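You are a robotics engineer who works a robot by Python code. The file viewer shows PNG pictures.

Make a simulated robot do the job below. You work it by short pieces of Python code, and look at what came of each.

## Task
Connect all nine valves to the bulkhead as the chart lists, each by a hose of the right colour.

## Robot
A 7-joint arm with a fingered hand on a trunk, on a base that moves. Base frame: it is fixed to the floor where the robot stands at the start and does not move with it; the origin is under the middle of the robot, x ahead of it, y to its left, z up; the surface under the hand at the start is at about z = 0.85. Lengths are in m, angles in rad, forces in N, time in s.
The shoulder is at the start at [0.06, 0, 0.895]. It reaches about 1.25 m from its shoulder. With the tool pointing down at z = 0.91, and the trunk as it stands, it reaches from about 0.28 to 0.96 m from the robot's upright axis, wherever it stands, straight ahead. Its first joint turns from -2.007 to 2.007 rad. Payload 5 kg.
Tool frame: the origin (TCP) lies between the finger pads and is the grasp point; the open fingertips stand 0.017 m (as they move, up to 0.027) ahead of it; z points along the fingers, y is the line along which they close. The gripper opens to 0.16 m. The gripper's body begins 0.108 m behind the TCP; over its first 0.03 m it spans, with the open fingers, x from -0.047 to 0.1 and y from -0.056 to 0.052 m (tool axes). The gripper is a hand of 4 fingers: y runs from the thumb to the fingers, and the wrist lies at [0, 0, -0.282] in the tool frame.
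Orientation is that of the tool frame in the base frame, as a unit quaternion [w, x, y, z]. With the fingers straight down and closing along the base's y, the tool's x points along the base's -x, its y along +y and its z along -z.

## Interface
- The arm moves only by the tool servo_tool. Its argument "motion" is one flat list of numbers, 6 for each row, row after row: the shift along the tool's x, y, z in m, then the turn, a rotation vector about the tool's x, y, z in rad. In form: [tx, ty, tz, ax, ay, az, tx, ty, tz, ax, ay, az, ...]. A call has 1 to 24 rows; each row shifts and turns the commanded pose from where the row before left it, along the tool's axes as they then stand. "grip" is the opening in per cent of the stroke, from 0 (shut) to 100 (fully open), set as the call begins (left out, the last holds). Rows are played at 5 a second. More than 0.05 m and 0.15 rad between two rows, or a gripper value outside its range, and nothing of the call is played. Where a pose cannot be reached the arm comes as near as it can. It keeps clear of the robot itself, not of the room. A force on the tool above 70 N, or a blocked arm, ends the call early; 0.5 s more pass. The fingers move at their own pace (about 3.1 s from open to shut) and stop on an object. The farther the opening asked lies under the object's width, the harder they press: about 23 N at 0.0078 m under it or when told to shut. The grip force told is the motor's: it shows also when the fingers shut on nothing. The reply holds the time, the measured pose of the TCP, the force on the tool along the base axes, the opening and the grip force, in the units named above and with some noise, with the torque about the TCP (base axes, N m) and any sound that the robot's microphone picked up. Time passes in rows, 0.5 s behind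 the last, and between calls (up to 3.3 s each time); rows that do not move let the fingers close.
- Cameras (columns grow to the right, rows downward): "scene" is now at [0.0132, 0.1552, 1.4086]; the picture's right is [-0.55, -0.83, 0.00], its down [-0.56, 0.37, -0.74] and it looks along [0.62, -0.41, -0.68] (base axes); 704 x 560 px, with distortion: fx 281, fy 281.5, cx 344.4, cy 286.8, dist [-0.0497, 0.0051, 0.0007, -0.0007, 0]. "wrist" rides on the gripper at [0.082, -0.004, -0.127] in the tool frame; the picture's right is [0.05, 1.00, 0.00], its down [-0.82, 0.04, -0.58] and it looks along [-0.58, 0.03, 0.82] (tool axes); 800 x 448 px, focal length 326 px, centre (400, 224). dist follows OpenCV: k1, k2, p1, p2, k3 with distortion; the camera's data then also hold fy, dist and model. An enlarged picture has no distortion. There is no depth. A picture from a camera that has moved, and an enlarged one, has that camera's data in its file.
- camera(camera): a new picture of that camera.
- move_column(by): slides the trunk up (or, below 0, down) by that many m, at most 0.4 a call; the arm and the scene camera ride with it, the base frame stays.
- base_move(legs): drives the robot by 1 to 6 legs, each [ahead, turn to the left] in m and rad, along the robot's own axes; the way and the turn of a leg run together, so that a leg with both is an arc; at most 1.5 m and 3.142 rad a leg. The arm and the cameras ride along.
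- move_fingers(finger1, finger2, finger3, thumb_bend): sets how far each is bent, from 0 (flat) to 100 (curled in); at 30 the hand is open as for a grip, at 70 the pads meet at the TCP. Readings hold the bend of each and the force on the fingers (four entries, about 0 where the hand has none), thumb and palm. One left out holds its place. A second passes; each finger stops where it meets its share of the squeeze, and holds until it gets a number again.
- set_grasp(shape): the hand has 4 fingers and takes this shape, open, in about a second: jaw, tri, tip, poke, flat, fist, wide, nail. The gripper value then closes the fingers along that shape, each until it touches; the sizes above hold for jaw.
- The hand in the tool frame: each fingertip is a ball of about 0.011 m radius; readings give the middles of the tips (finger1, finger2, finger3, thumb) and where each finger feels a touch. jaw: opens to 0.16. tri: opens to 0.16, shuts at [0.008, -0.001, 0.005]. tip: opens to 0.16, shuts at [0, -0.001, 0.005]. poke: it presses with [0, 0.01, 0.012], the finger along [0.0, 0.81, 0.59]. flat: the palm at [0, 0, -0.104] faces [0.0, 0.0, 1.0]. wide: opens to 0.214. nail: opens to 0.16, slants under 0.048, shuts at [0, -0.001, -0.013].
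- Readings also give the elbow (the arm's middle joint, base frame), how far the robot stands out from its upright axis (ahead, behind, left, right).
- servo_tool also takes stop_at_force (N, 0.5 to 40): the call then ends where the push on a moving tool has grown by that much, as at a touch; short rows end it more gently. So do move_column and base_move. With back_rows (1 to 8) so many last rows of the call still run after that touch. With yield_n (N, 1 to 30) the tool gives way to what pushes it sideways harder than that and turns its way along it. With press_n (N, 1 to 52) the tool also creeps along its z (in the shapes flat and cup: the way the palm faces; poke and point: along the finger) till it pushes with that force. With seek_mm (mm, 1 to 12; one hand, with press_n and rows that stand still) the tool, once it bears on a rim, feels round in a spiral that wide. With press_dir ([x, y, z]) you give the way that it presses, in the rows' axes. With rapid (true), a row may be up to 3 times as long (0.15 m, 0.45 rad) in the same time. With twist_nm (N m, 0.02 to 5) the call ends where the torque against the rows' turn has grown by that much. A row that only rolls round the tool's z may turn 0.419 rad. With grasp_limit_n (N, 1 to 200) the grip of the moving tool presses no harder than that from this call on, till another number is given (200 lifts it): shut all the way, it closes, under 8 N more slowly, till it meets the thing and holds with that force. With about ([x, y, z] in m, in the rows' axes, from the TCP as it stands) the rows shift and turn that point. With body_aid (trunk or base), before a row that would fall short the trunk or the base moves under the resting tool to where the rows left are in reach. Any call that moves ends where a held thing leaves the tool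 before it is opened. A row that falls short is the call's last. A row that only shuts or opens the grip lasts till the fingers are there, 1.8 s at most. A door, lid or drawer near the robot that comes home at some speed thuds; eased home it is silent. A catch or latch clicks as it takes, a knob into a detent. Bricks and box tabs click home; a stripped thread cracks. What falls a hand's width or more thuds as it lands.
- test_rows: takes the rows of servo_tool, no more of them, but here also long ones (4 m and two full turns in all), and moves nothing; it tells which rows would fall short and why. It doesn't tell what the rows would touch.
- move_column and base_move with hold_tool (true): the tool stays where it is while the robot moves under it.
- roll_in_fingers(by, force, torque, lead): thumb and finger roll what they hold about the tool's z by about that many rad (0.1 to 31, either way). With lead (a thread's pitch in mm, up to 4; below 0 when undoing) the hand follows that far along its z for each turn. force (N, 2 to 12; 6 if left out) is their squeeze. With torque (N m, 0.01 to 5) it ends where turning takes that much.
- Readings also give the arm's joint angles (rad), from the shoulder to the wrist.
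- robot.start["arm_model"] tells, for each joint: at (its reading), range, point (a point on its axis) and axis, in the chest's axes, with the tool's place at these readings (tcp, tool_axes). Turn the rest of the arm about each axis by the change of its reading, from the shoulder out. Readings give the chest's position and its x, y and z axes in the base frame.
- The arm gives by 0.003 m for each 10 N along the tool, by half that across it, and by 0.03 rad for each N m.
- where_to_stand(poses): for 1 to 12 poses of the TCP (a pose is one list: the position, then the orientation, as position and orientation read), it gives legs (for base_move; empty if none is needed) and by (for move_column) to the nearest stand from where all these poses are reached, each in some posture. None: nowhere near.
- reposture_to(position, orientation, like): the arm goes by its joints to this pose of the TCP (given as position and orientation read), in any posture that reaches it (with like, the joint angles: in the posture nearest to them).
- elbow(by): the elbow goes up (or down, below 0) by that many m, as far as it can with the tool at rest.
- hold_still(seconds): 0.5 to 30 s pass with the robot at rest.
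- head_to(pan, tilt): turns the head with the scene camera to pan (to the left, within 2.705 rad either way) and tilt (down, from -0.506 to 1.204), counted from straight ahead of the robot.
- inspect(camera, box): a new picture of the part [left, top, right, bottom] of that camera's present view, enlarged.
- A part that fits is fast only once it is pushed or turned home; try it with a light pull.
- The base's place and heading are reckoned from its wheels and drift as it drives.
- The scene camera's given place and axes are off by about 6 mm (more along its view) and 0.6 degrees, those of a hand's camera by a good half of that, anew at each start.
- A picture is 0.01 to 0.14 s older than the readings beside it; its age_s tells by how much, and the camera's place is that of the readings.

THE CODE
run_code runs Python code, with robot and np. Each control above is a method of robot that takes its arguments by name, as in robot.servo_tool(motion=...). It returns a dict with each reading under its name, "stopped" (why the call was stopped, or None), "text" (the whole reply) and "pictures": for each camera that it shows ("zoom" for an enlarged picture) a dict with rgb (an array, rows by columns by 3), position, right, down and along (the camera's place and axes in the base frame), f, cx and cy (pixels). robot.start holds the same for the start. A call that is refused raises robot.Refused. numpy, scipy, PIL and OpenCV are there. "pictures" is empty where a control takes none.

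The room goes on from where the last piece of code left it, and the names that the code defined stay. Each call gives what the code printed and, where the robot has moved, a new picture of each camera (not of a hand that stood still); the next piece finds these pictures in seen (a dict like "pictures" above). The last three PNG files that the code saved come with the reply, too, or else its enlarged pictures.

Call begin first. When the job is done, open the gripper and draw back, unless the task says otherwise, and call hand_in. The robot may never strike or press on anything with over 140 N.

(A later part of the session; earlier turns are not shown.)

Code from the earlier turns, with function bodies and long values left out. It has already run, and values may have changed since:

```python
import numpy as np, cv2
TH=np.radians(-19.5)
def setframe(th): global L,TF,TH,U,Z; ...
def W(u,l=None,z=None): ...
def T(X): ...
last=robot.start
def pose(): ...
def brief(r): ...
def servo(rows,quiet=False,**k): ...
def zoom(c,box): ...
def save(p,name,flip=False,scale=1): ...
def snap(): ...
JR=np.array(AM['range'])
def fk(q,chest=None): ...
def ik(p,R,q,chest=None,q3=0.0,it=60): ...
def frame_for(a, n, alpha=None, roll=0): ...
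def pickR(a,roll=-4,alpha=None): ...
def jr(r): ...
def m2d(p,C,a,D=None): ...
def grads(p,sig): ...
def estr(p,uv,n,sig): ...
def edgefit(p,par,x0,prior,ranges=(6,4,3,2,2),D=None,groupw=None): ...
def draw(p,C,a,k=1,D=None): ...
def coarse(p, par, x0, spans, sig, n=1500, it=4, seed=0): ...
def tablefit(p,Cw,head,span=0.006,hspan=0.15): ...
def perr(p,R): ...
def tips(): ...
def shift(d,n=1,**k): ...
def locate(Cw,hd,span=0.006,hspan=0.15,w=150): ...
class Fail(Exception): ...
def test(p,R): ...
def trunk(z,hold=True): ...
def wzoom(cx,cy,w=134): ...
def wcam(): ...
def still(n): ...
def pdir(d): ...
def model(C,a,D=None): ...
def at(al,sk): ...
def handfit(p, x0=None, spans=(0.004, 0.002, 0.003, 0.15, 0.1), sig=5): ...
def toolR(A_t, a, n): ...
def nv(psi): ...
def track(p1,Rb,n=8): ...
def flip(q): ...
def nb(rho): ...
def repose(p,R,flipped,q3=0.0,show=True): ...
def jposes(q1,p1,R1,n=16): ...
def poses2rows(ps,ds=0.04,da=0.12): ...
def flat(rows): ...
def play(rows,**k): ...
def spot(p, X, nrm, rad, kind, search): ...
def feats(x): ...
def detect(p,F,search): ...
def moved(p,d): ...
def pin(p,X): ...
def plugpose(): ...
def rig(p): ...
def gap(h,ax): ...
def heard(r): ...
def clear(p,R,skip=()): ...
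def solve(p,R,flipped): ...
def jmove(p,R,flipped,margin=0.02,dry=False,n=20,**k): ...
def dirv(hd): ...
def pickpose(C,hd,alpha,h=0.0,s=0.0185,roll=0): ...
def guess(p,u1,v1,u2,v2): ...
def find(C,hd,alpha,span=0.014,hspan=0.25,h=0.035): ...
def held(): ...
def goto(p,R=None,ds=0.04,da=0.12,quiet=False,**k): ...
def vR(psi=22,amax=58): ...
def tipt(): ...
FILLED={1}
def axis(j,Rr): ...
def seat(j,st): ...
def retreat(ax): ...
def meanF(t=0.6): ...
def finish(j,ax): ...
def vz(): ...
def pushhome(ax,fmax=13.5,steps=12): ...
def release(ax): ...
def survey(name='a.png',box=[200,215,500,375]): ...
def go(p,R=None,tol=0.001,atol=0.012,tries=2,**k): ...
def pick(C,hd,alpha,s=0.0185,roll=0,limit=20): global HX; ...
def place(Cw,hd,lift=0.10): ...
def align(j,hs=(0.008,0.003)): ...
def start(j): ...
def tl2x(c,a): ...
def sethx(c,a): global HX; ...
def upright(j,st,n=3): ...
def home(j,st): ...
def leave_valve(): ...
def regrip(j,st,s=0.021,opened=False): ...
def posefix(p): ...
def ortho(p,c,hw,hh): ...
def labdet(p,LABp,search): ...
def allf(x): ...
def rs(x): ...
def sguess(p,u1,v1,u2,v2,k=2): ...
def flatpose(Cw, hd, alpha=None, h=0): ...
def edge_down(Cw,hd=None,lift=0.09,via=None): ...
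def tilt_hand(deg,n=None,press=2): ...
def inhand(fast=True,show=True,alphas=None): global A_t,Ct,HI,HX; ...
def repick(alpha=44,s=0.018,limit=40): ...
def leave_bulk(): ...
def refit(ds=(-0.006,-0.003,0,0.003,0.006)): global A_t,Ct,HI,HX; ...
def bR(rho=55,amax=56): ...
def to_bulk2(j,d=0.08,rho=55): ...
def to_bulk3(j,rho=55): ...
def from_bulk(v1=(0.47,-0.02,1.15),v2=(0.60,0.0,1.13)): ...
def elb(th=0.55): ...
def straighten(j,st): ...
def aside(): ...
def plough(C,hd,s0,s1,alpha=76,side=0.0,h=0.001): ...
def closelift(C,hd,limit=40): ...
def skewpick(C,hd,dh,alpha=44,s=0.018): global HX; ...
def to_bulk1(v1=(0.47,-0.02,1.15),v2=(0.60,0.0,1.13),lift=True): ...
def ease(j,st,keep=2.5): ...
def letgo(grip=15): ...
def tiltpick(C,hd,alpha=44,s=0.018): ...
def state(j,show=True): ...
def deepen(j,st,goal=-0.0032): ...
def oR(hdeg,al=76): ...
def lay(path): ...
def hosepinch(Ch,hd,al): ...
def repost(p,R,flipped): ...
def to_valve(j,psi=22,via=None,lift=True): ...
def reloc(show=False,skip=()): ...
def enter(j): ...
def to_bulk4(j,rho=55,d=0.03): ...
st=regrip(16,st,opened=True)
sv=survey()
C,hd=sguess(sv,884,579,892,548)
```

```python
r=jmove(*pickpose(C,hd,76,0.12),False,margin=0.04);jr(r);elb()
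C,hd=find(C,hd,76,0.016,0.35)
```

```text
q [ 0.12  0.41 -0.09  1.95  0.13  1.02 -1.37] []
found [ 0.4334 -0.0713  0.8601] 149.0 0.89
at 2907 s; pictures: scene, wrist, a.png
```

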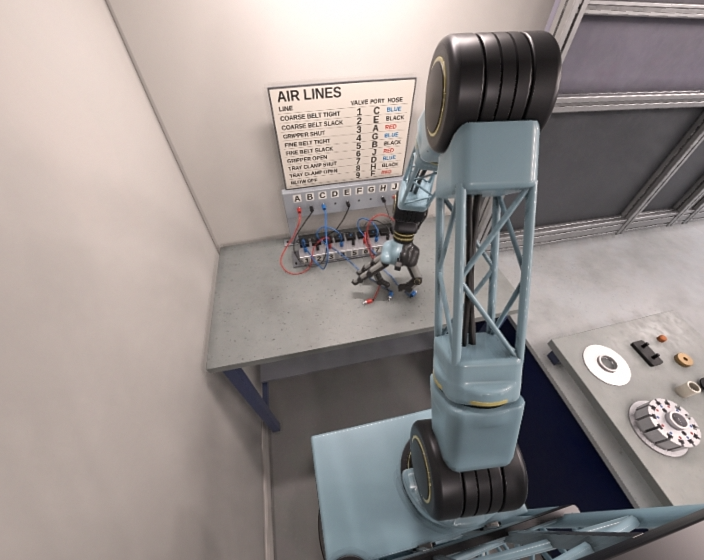

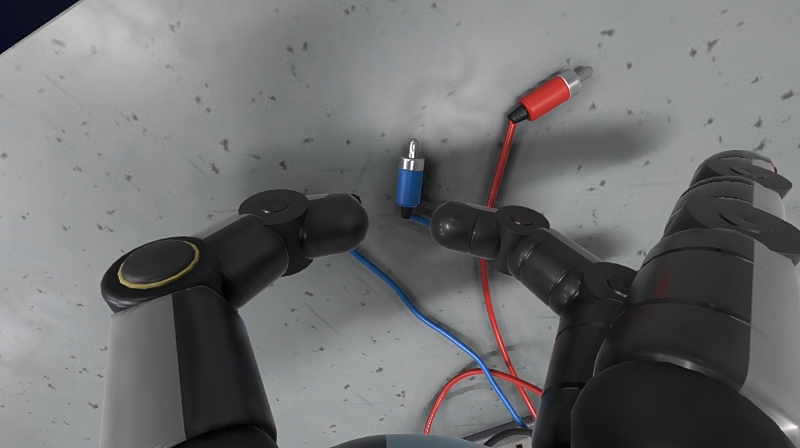

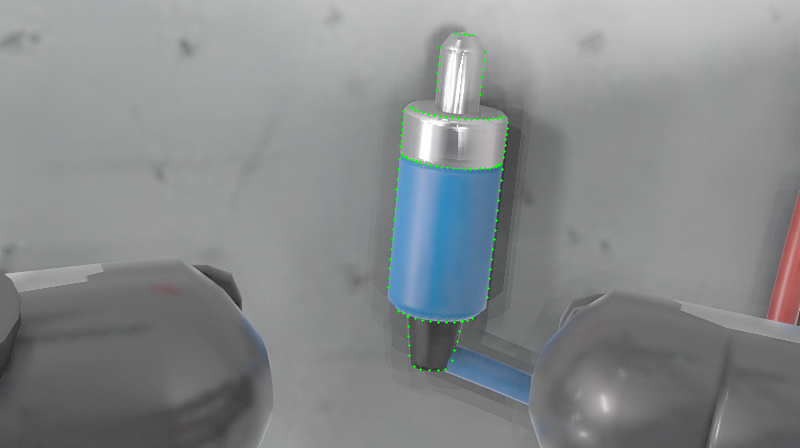

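```python
pick(C,hd,76,s=0.016,roll=-1,limit=40)
edge_down(W(0.362,0.04,0),TH-np.radians(105),lift=0.06,via=(W(0.40,-0.02,0),TH-np.radians(160)))
C,hd=letgo()
```

```text
touch: tips z [0.8748 0.8623 0.8603 0.8637] [0.0, 0.0, 0.0, 0.0, 1.0, 0.0]
[22.0, 74.0, 7.0, 59.0] [[0.0299, 0.1, 0.0023], [-0.0006, 0.0116, -0.0123], [-0.0296, 0.1186, -0.0108], [-0.0002, -0.0168, -0.0142]] 0.0055 [0.1, 3.7, 3.9, 0.0, 3.8, 0.1] 4.8
[4.0, 74.0, 6.0, 59.0] [[0.0303, 0.1226, -0.0128], [0.0, 0.0121, -0.0126], [-0.0299, 0.121, -0.0117], [0.0002, -0.0157, -0.0138]] 0.1269 [0.0, 8.9, 0.0, 0.0, 9.0, 0.1] 8.5
hand [ 1.66 -2.67  5.48] [76.7  0.2] 0.68
down at [0.362  0.0398 0.8592] True [0.0, 8.9, 0.0, 0.1, 9.6, 0.0] [0.8737 0.8638 0.8608 0.8651]
lies at [0.3628 0.0393 0.8593] -118.1 0.78
at 2934 s; pictures: scene, wrist, b.png, a.png
```

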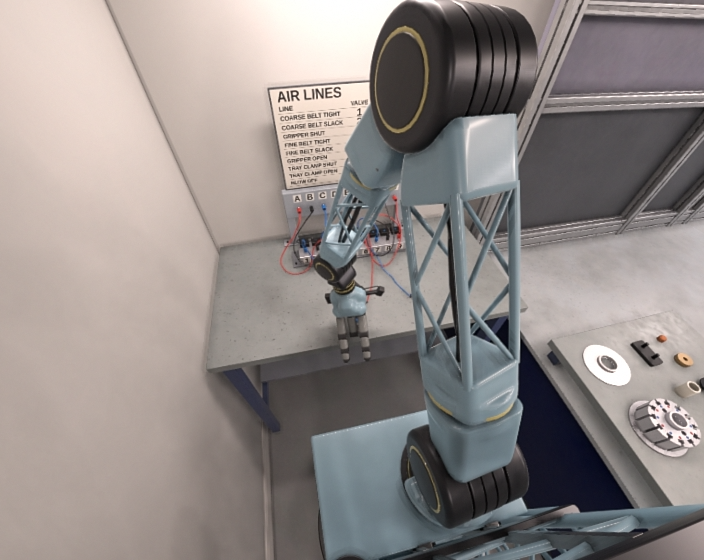

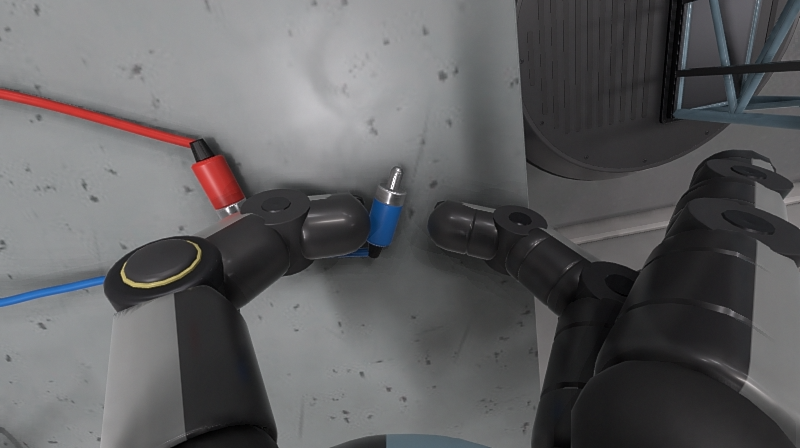

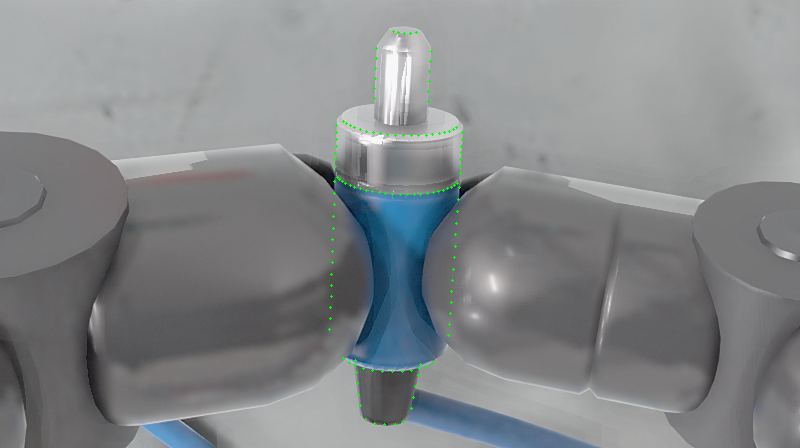

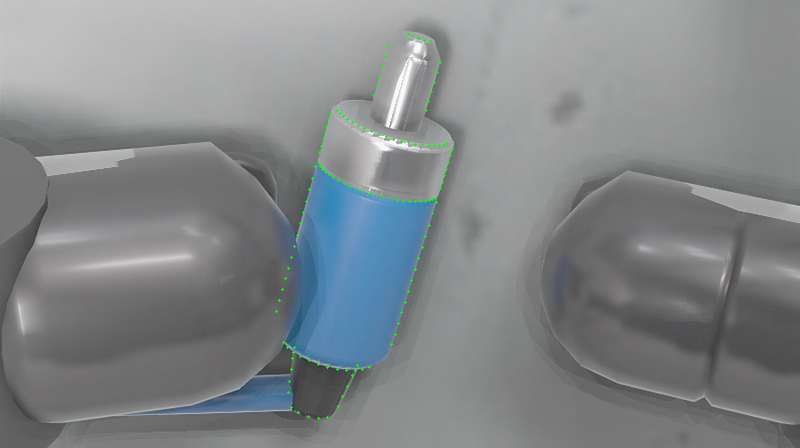

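```python
shift(0.016*Z,4)
C,hd,inf=locate(C,hd,0.014,0.6,220);print('lies at',T(C),round(np.degrees(hd-TH),1),round(inf['inl'],2));save(inf['im'],'a.png')
```

```text
t 2934.8 T [0.3626 0.0525 0.8665] F [0.9 0.1 0.4] M [0.01 0.   0.01] w 0.0247 gf 0.0 stop None
lies at [0.3642 0.0391 0.8587] -118.4 0.74
at 2935 s; pictures: scene, wrist, a.png
```

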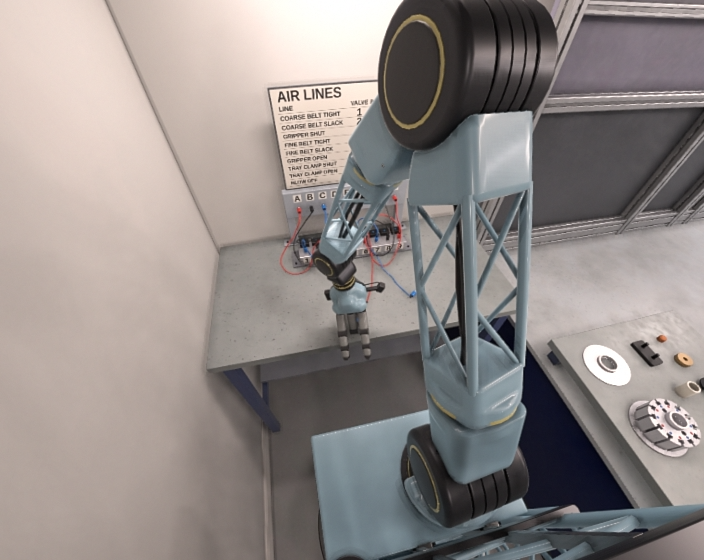

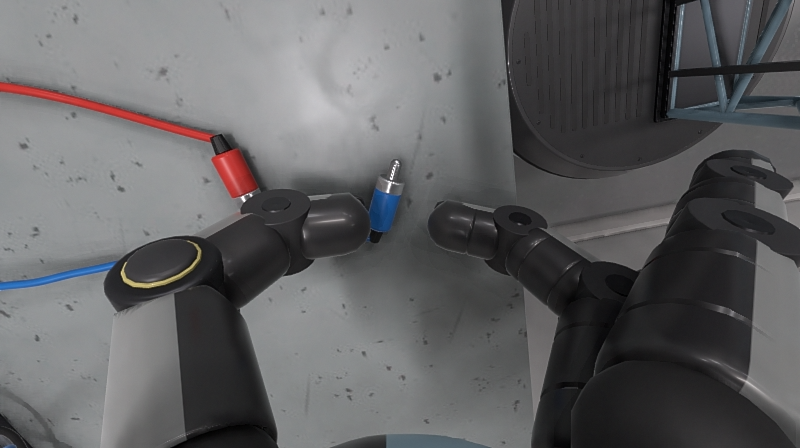

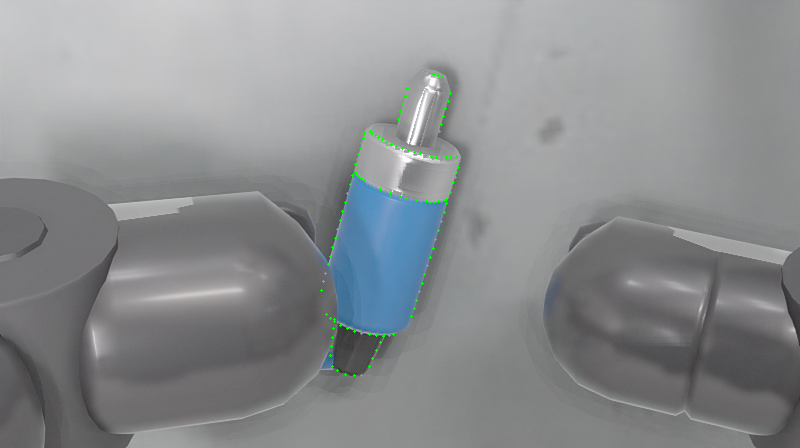

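```python
skewpick(C,hd,12,42,0.0185)
```

```text
touch: tips z [0.886  0.8621 0.8408 0.8642] [0.0, 0.0, 0.1, 0.0, 1.6, 0.0]
[17.0, 74.0, 17.0, 58.0] [[0.0304, 0.1073, -0.0018], [-0.0002, 0.0112, -0.0124], [-0.0298, 0.107, -0.0022], [0.0002, -0.0175, -0.0138]] 0.0059 [0.0, 3.4, 3.1, 0.1, 3.9, 0.0] 5.1
[1.0, 74.0, 2.0, 59.0] [[0.0298, 0.1242, -0.0136], [0.0007, 0.01, -0.0107], [-0.0299, 0.1241, -0.0145], [-0.0001, -0.0162, -0.0121]] 0.1288 [0.0, 9.0, 0.0, 0.0, 9.1, 0.1] 9.1
hand [ 3.13 -3.22  9.06] [46.1 -0.7] 0.67
at 2948 s; pictures: scene, wrist, b.png
```

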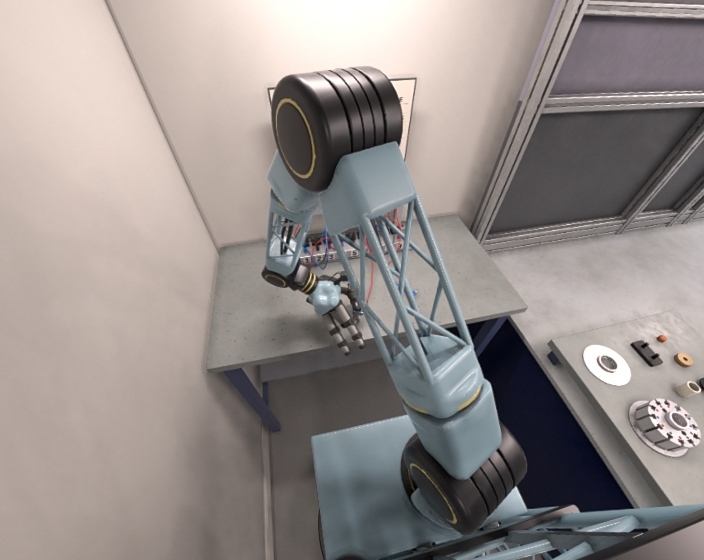

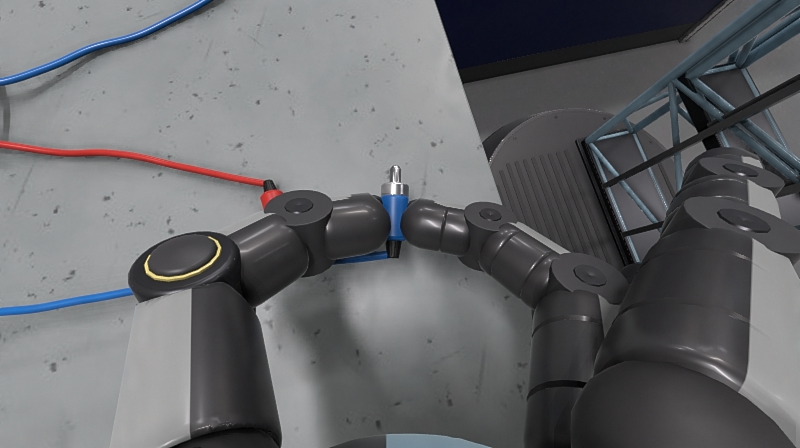

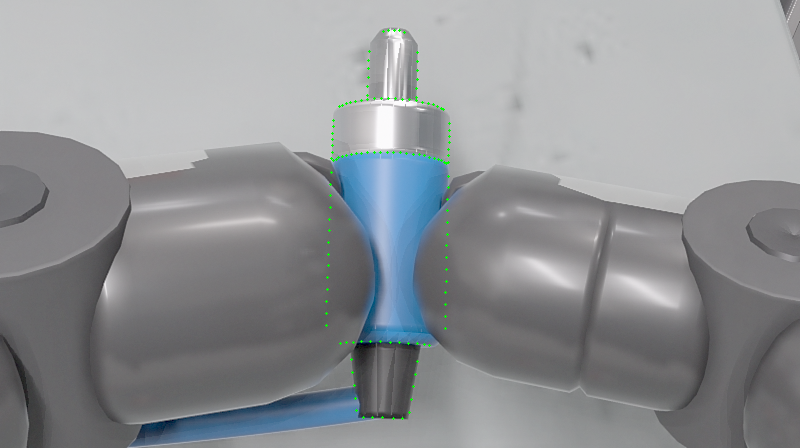

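```python
to_bulk1(v1=(0.48,-0.01,1.13),v2=(0.60,0.0,1.13))
brief(last)
save(zoom('scene',[260,170,440,330]),'b.png')
```

```text
hand [ 3.5  -3.02  9.24] [48.9 -0.7] 0.78
t 2969.8 T [0.6008 0.0003 1.1309] F [-0.2  0.  -0.2] M [-0.01 -0.    0.05] w 0.128 gf 9.2 stop None
at 2970 s; pictures: scene, wrist, b.png
```

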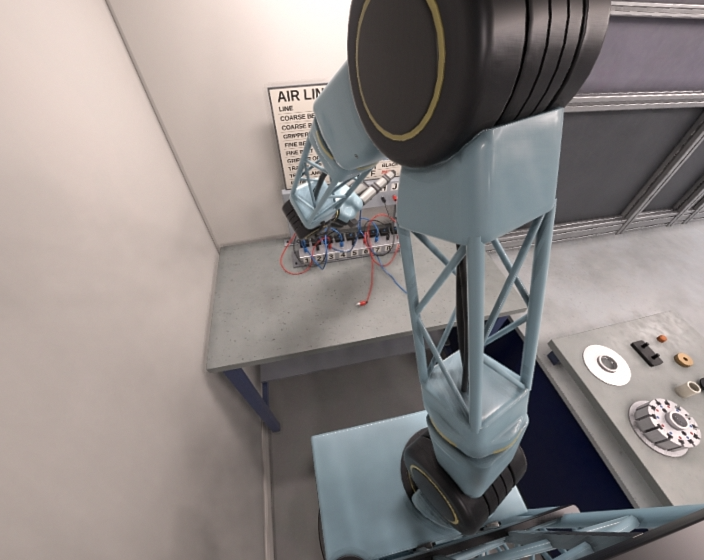

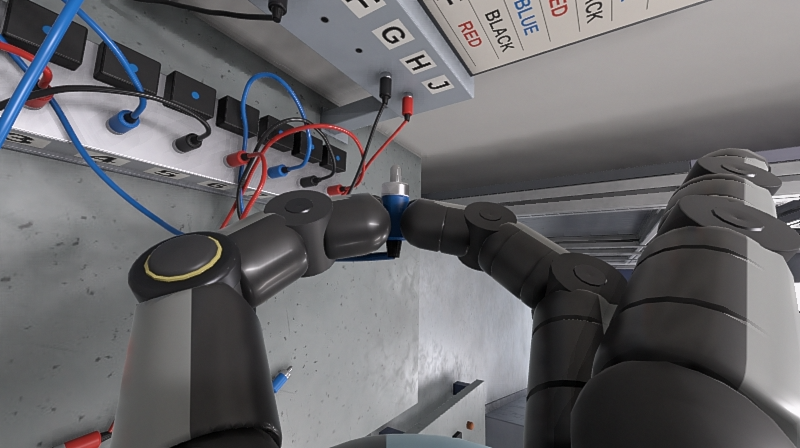

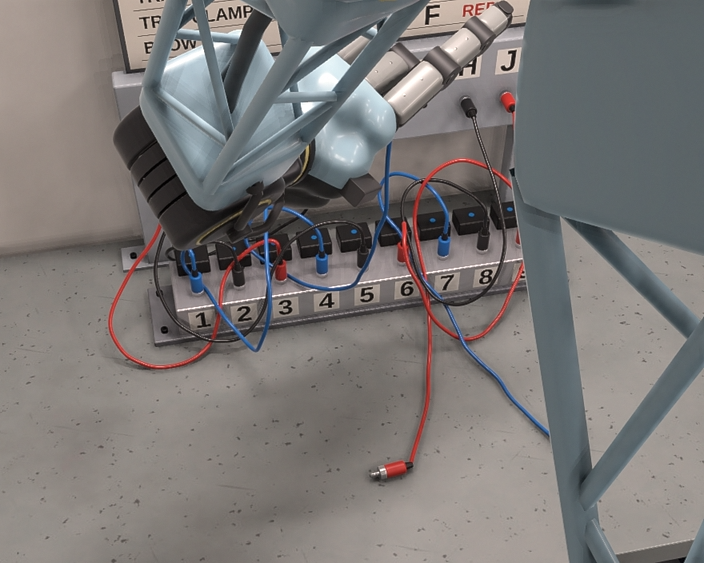

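```python
to_bulk2(15)
st=to_bulk4(15)
save(wzoom(397,195,200),'a.png',True)
```

```text
clear (0.0067, 'panel', 3)
  q [-0.27  0.55 -0.16  2.02  1.27 -0.78 -0.14] []
hand [ 3.49 -3.01  9.19] [48.9 -0.8] 0.75
t 2981.3 T [ 0.733  -0.0904  1.0228] F [-0.1 -0.5  0.2] M [-0.01  0.02  0.  ] w 0.128 gf 8.9 stop None
reloc [14, 15, 22, 42, 43] rms 0.02 d [-0.7 -3.8 -2. ] [0.13 0.18 0.18] sd [0.55 0.23 0.17]
hand [ 3.51 -3.03  9.25] [49.  -0.7] 0.66
t 2982.9 T [ 0.7488 -0.0912  1.023 ] F [ 0.6  0.2 -0.7] M [ 0.01 -0.01  0.  ] w 0.128 gf 9.2 stop None
reloc [14, 15, 22, 26, 41, 42, 43] rms 0.09 d [ 0.3 -3.9 -0.9] [0.15 0.11 0.34] sd [0.19 0.21 0.11]
  h 12.8 lat [-0.  -0.7 -0.4] tilt 0.2 alpha 48.9 inl 0.77 sd 0.2
at 2984 s; pictures: scene, wrist, a.png
```

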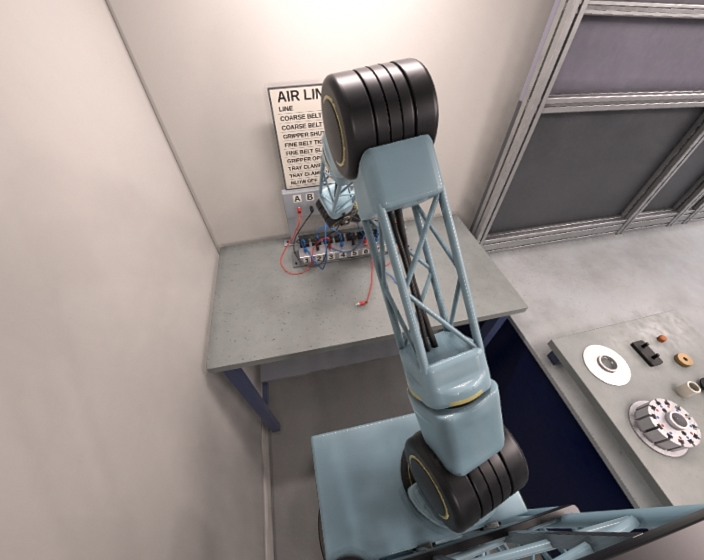

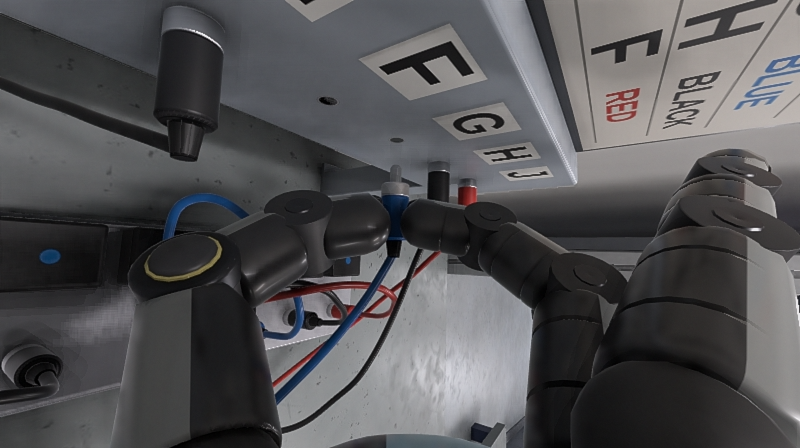

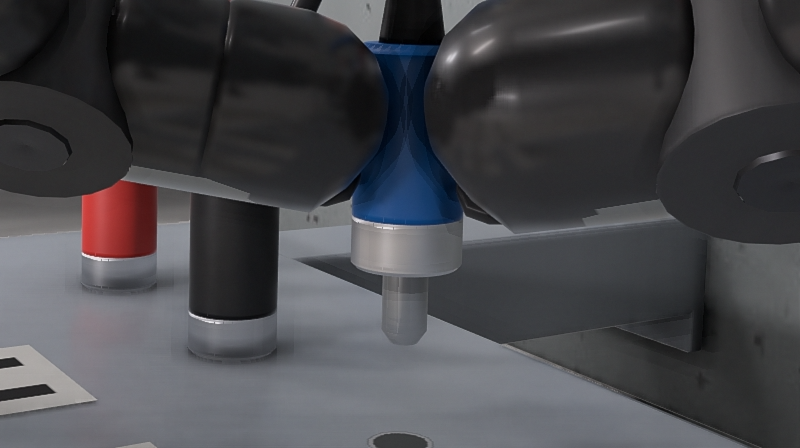

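```python
st=align(15)
st=enter(15)
st=deepen(15,st)
print(last['finger forces'],last.get('touch'))
save(wzoom(397,195,170),'a.png',True)
```

```text
h 12.8 lat [-0.  -0.7 -0.3] tilt 0.2 alpha 48.9 inl 0.76 sd 0.2
  h 8.1 lat [-0.   1.  -0.2] tilt 0.2 alpha 48.9 inl 0.75 sd 0.2
  h 3.1 lat [0.  0.7 0.7] tilt 0.1 alpha 48.8 inl 0.68 sd 0.2
  h 2.8 lat [ 0.  -0.3  0.9] tilt 0.1 alpha 48.7 inl 0.69 sd 0.2
  h 2.6 lat [-0.  -0.6 -0.9] tilt 0.3 alpha 49.0 inl 0.70 sd 0.2
  h 2.6 lat [-0.  -0.6 -0.9] tilt 0.2 alpha 49.0 inl 0.71 sd 0.2
  h 2.6 lat [-0.  -0.7 -0.9] tilt 0.2 alpha 49.0 inl 0.71 sd 0.2
  h 1.6 lat [-0.   0.5 -0.5] tilt 0.0 alpha 48.8 inl 0.68 sd 0.2
  h -1.7 lat [0.  0.  0.1] tilt 1.4 alpha 49.0 inl 0.64 sd 0.2
[0.3 0.2 0.9]
  h -1.8 lat [0.  0.1 0.1] tilt 1.6 alpha 49.5 inl 0.65 sd 0.2
   F [-3.   0.6  0.3] slip 0.1
  h -2.4 lat [-0.  -0.5 -0.4] tilt 1.0 alpha 47.8 inl 0.65 sd 0.2
   F [-2.5 -0.6 -0.9] slip 0.5
  h -3.5 lat [-0.   0.2  0.1] tilt 0.5 alpha 48.4 inl 0.64 sd 0.2
   F [-4.2 -0.2  0.8] slip 0.2
[0.0, 9.3, 0.0, 0.0, 9.9, 0.1] [None, [-0.0039, 0.0041, -0.0018], None, [-0.003, -0.0077, -0.0014]]
at 2999 s; pictures: scene, wrist, a.png
```

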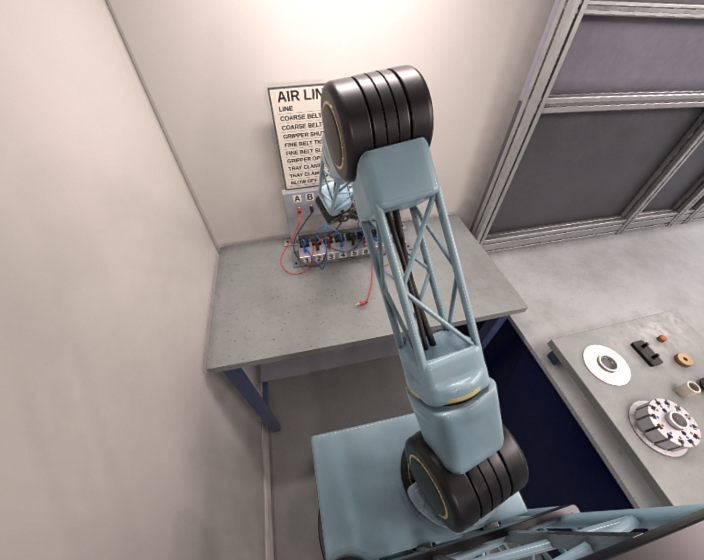

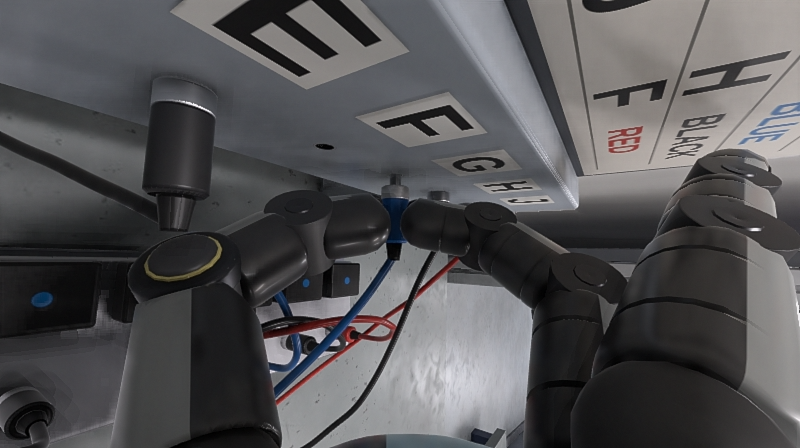

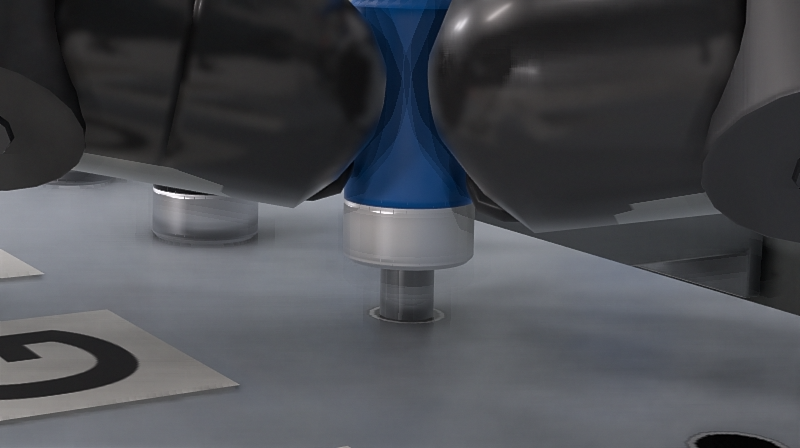

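```python
RET=[(0.018,0.018),(0.045,0.055)]
def retreat(ax):
    R=pose()[1];n=R[:,2]-ax*(R[:,2]@ax);n/=np.linalg.norm(n)
    for dn,da in RET:
        r=shift(-dn*n-da*ax,4,stop_at_force=5);print(heard(r))
        if r['stopped']:raise Fail('retreat')
st=ease(15,st)
st=regrip(15,st,opened=True)
save(wzoom(397,205,200),'a.png',True)
```

```text
h -3.3 lat [0.  0.2 0.1] tilt 1.3 alpha 49.7 inl 0.88 sd 0.2
  h -3.3 lat [0.  0.1 0. ] tilt 1.3 alpha 49.8 inl 0.88 sd 0.2
  h -3.4 lat [-0.   0.4 -0.1] tilt 1.2 alpha 49.6 inl 0.82 sd 0.2
   [0.1, 20.3, 0.1, 0.0, 20.2, 0.0] [None, [-0.0001, 0.0065, -0.0124], None, [0.0005, -0.0066, -0.0136]] [-3.3 -0.2  0.2]
  h -3.1 lat [0.  0.1 0. ] tilt 1.1 alpha 48.6 inl 0.67 sd 0.2
at 3007 s; pictures: scene, wrist, b.png, a.png
```

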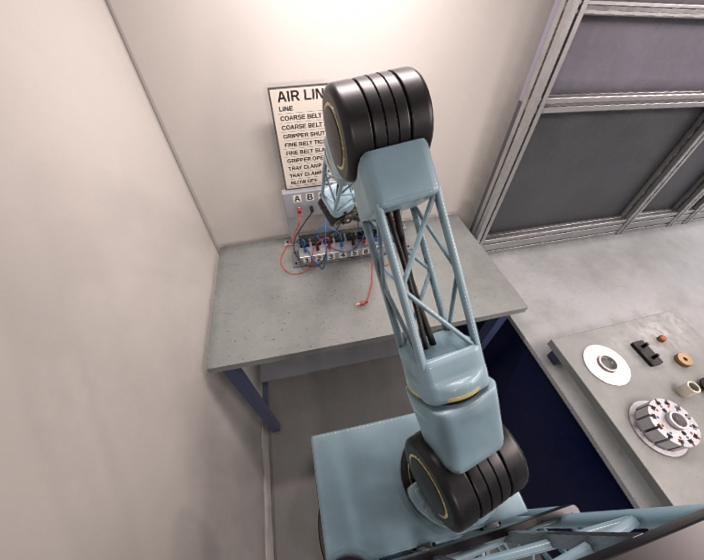

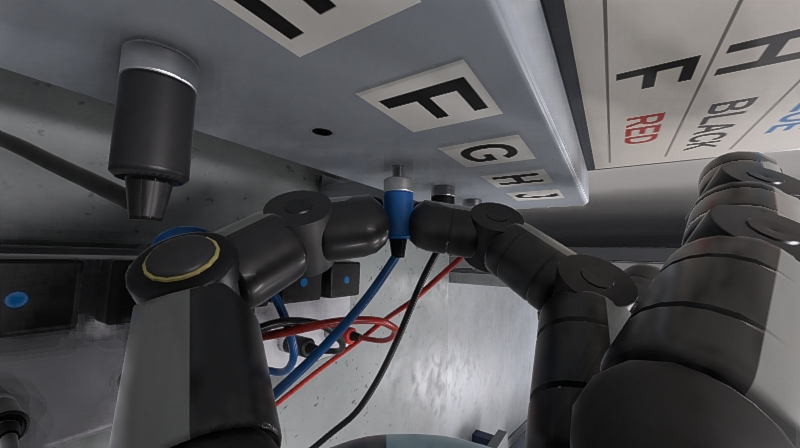

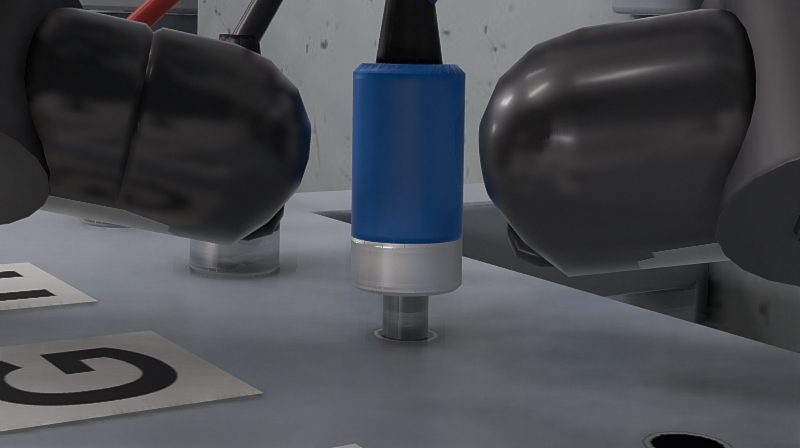

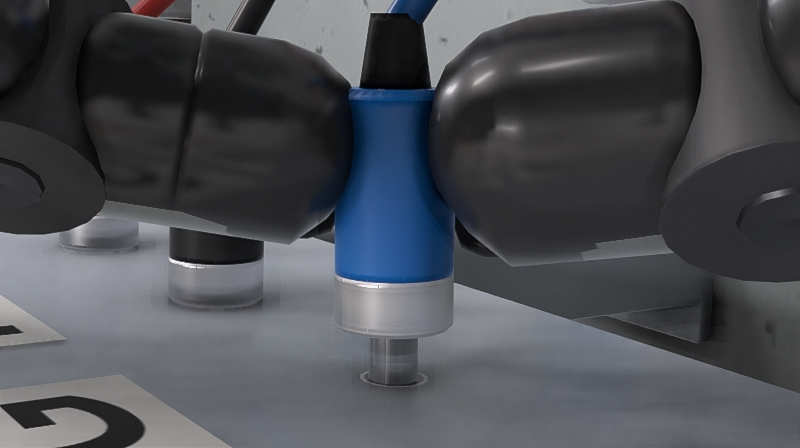

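```python
home(15,st)
print(FILLED)
```

```text
push [-9.7  1.1  0.3] [];   push [-12.9   0.1  -0.3] [];   push [-7.6 -0.6  0. ] [];   push [-14.3   1.8   0.3] ['heard: snap'];   push [-13.9   0.8  -0.7] [];   push [-17.4   0.2   0.1] [];
  h -9.2 lat [0.  0.3 0.2] tilt 0.8 alpha 48.3 inl 0.68 sd 0.3
t 3017.2 T [ 0.7546 -0.0849  1.0256] F [-0.7 -0.1 -0.7] M [-0.03  0.01  0.02] w 0.0162 gf 0.1 stop None
[]
t 3020.9 T [ 0.6988 -0.0482  1.052 ] F [ 0.4 -0.5  0.8] M [0.   0.02 0.02] w 0.0162 gf 0.1 stop None
[]
{0, 1, 2, 3, 4, 5, 6, 7, 8, 9, 10, 11, 13, 15, 16, 17}
at 3021 s; pictures: scene, wrist, a.png
```

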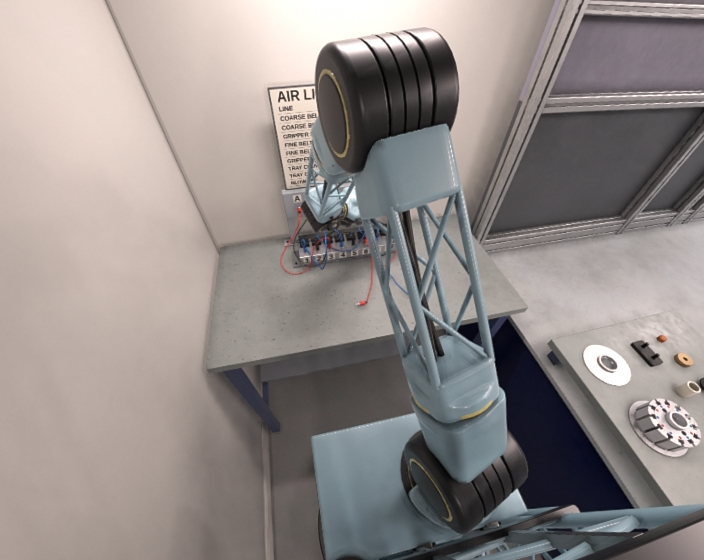

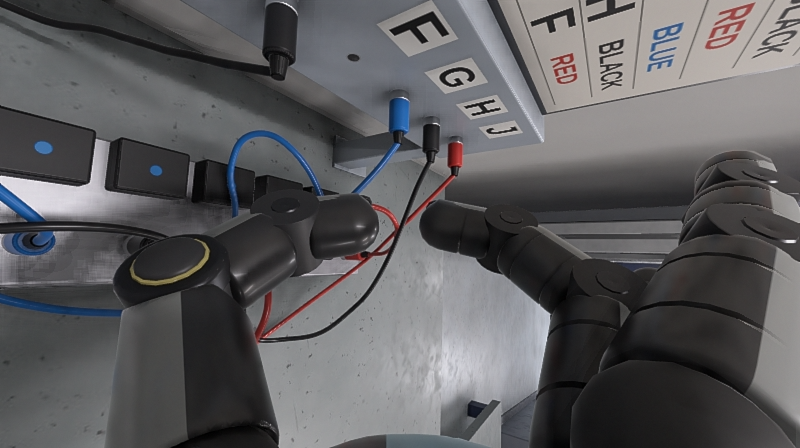

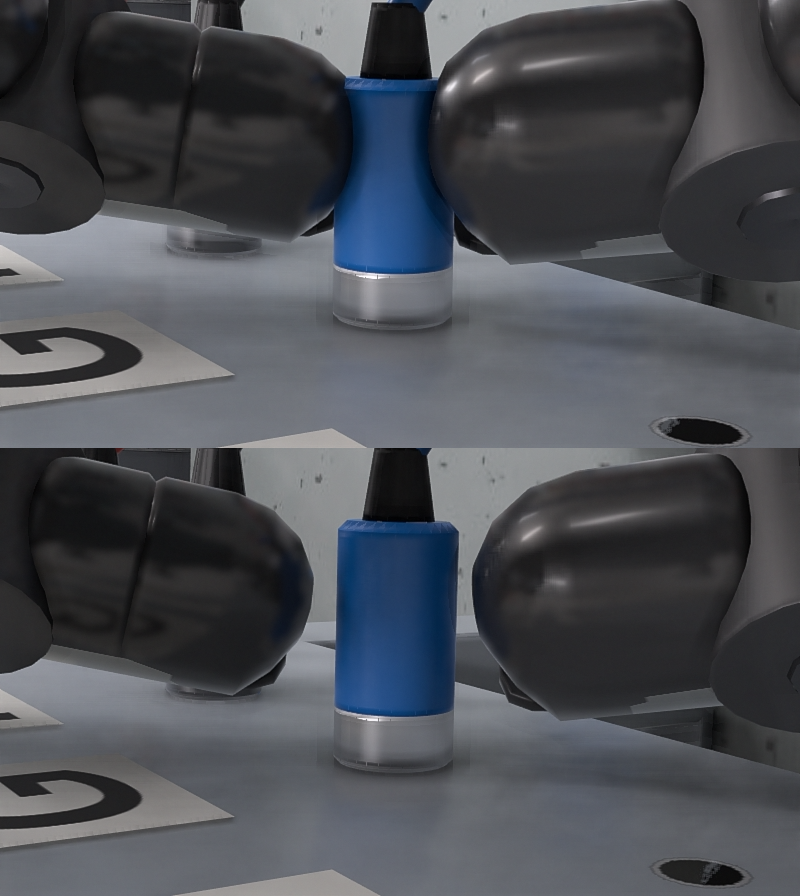

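```python
servo(still(1),grip=16)
from_bulk(v1=(0.47,-0.10,1.14),v2=(0.60,-0.08,1.13));elb();aside();sv=survey()
save(zoom('scene',[335,195,425,275]),'b.png')
```

```text
t 3021.7 T [ 0.6989 -0.0483  1.0518] F [-0.2 -0.3 -0.2] M [-0.02  0.02 -0.01] w 0.0226 gf 0.1 stop None
  q [ 0.16  0.43 -0.33  1.85 -0.8   0.95 -2.74] []
at 3043 s; pictures: scene, wrist, a.png, b.png
```

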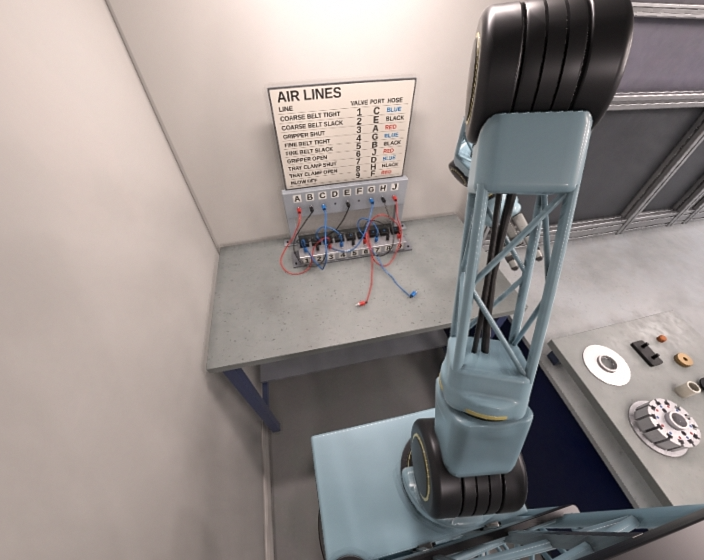

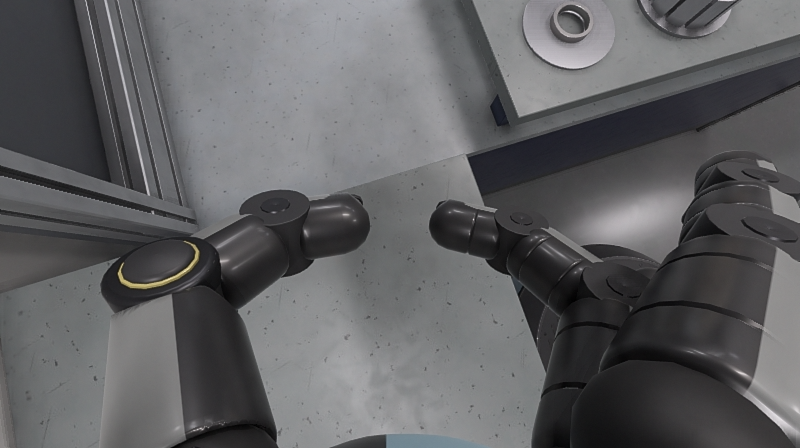

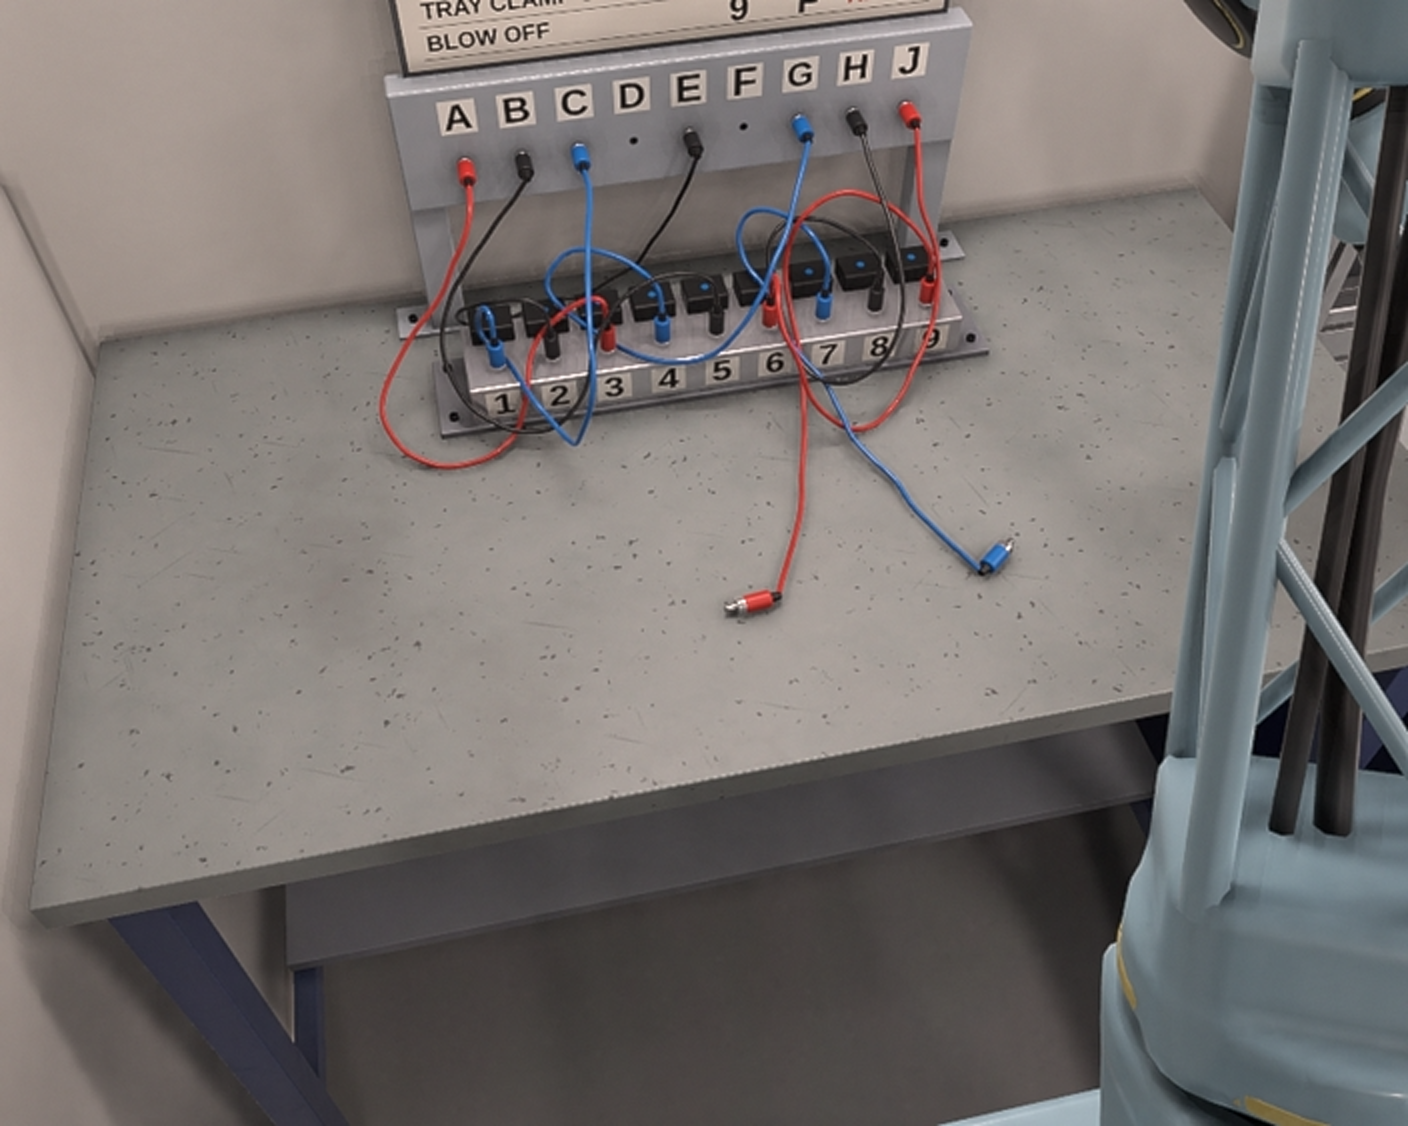

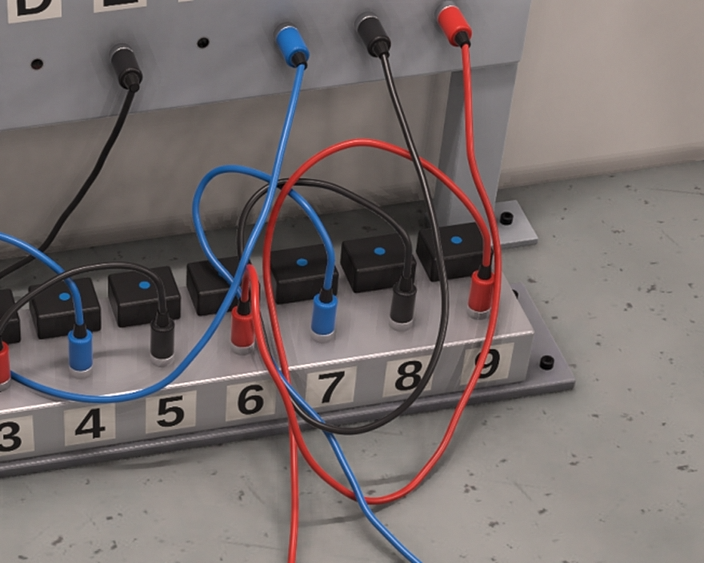

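```python
C,hd=sguess(sv,738,606,775,597)
r=jmove(*pickpose(C,hd,76,0.12),False,margin=0.04);jr(r);elb()
C,hd=find(C,hd,76,0.016,0.35)
```

```text
guess [0.4311 0.0329 0.8565] 95
  q [-0.2   0.32 -0.34  2.13  0.48  0.83 -0.56] []
found [0.4331 0.0406 0.8589] 95.5 0.94
at 3054 s; pictures: scene, wrist, a.png
```

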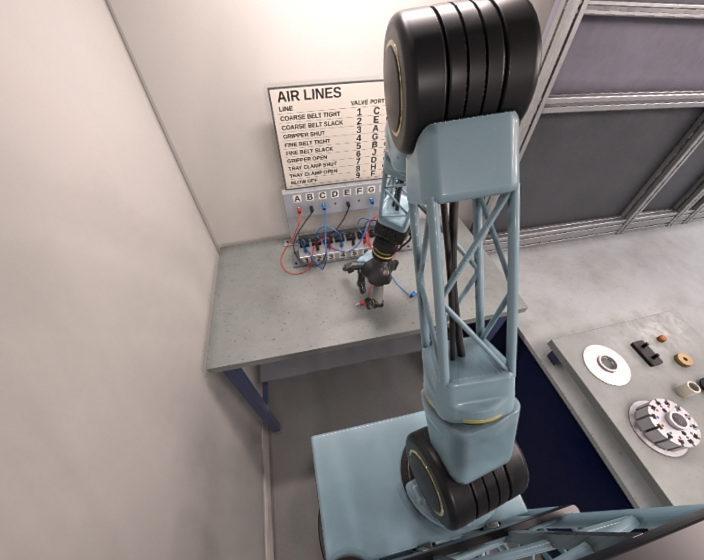

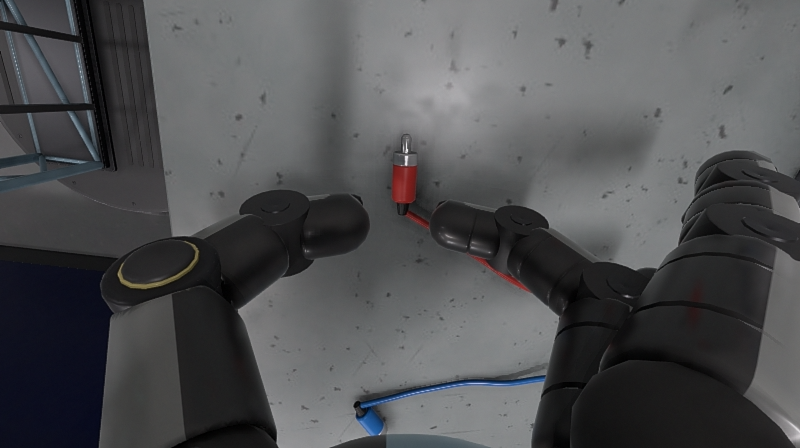

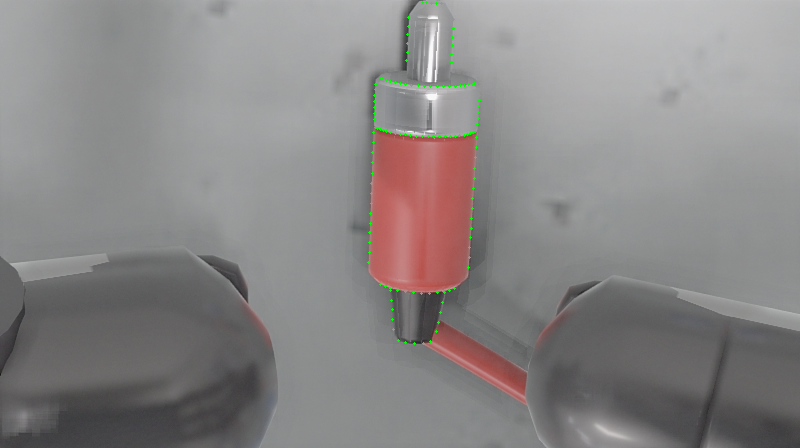

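```python
pick(C,hd,76,s=0.016,roll=-1,limit=40)
edge_down(W(0.368,-0.07,0),TH-np.radians(98),lift=0.05,via=(W(0.39,-0.02,0),TH-np.radians(180)))
C,hd=letgo()
shift(0.016*Z,4)
C,hd,inf=locate(C,hd,0.014,0.6,220);print('lies at',T(C),round(np.degrees(hd-TH),1),round(inf['inl'],2));save(inf['im'],'a.png')
```

```text
touch: tips z [0.8749 0.8624 0.8598 0.8639] [0.1, 0.2, 0.2, 0.0, 1.3, 0.0]
[22.0, 74.0, 6.0, 58.0] [[0.0294, 0.1017, 0.0008], [-0.0004, 0.0108, -0.0119], [-0.0306, 0.119, -0.011], [0.0001, -0.017, -0.0138]] 0.0057 [0.0, 3.1, 4.4, 0.0, 3.0, 0.0] 5.0
[2.0, 74.0, 5.0, 59.0] [[0.0301, 0.1235, -0.0141], [-0.0003, 0.0112, -0.0109], [-0.0303, 0.1227, -0.0131], [0.0001, -0.017, -0.0138]] 0.1294 [0.0, 9.1, 0.0, 0.0, 9.1, 0.0] 8.7
hand [ 4.01 -3.1   7.24] [79.1  0.1] 0.64
down at [ 0.369  -0.0695  0.8582] True [0.0, 9.8, 0.0, 0.0, 9.8, 0.0] [0.8735 0.8643 0.8606 0.8671]
lies at [ 0.3701 -0.0701  0.8602] -86.3 0.84
t 3082.5 T [ 0.3661 -0.0564  0.8689] F [-0.8  0.9 -0.2] M [0.01 0.01 0.  ] w 0.0236 gf 0.1 stop None
lies at [ 0.369  -0.0707  0.8582] -86.4 0.85
at 3083 s; pictures: scene, wrist, b.png, a.png
```

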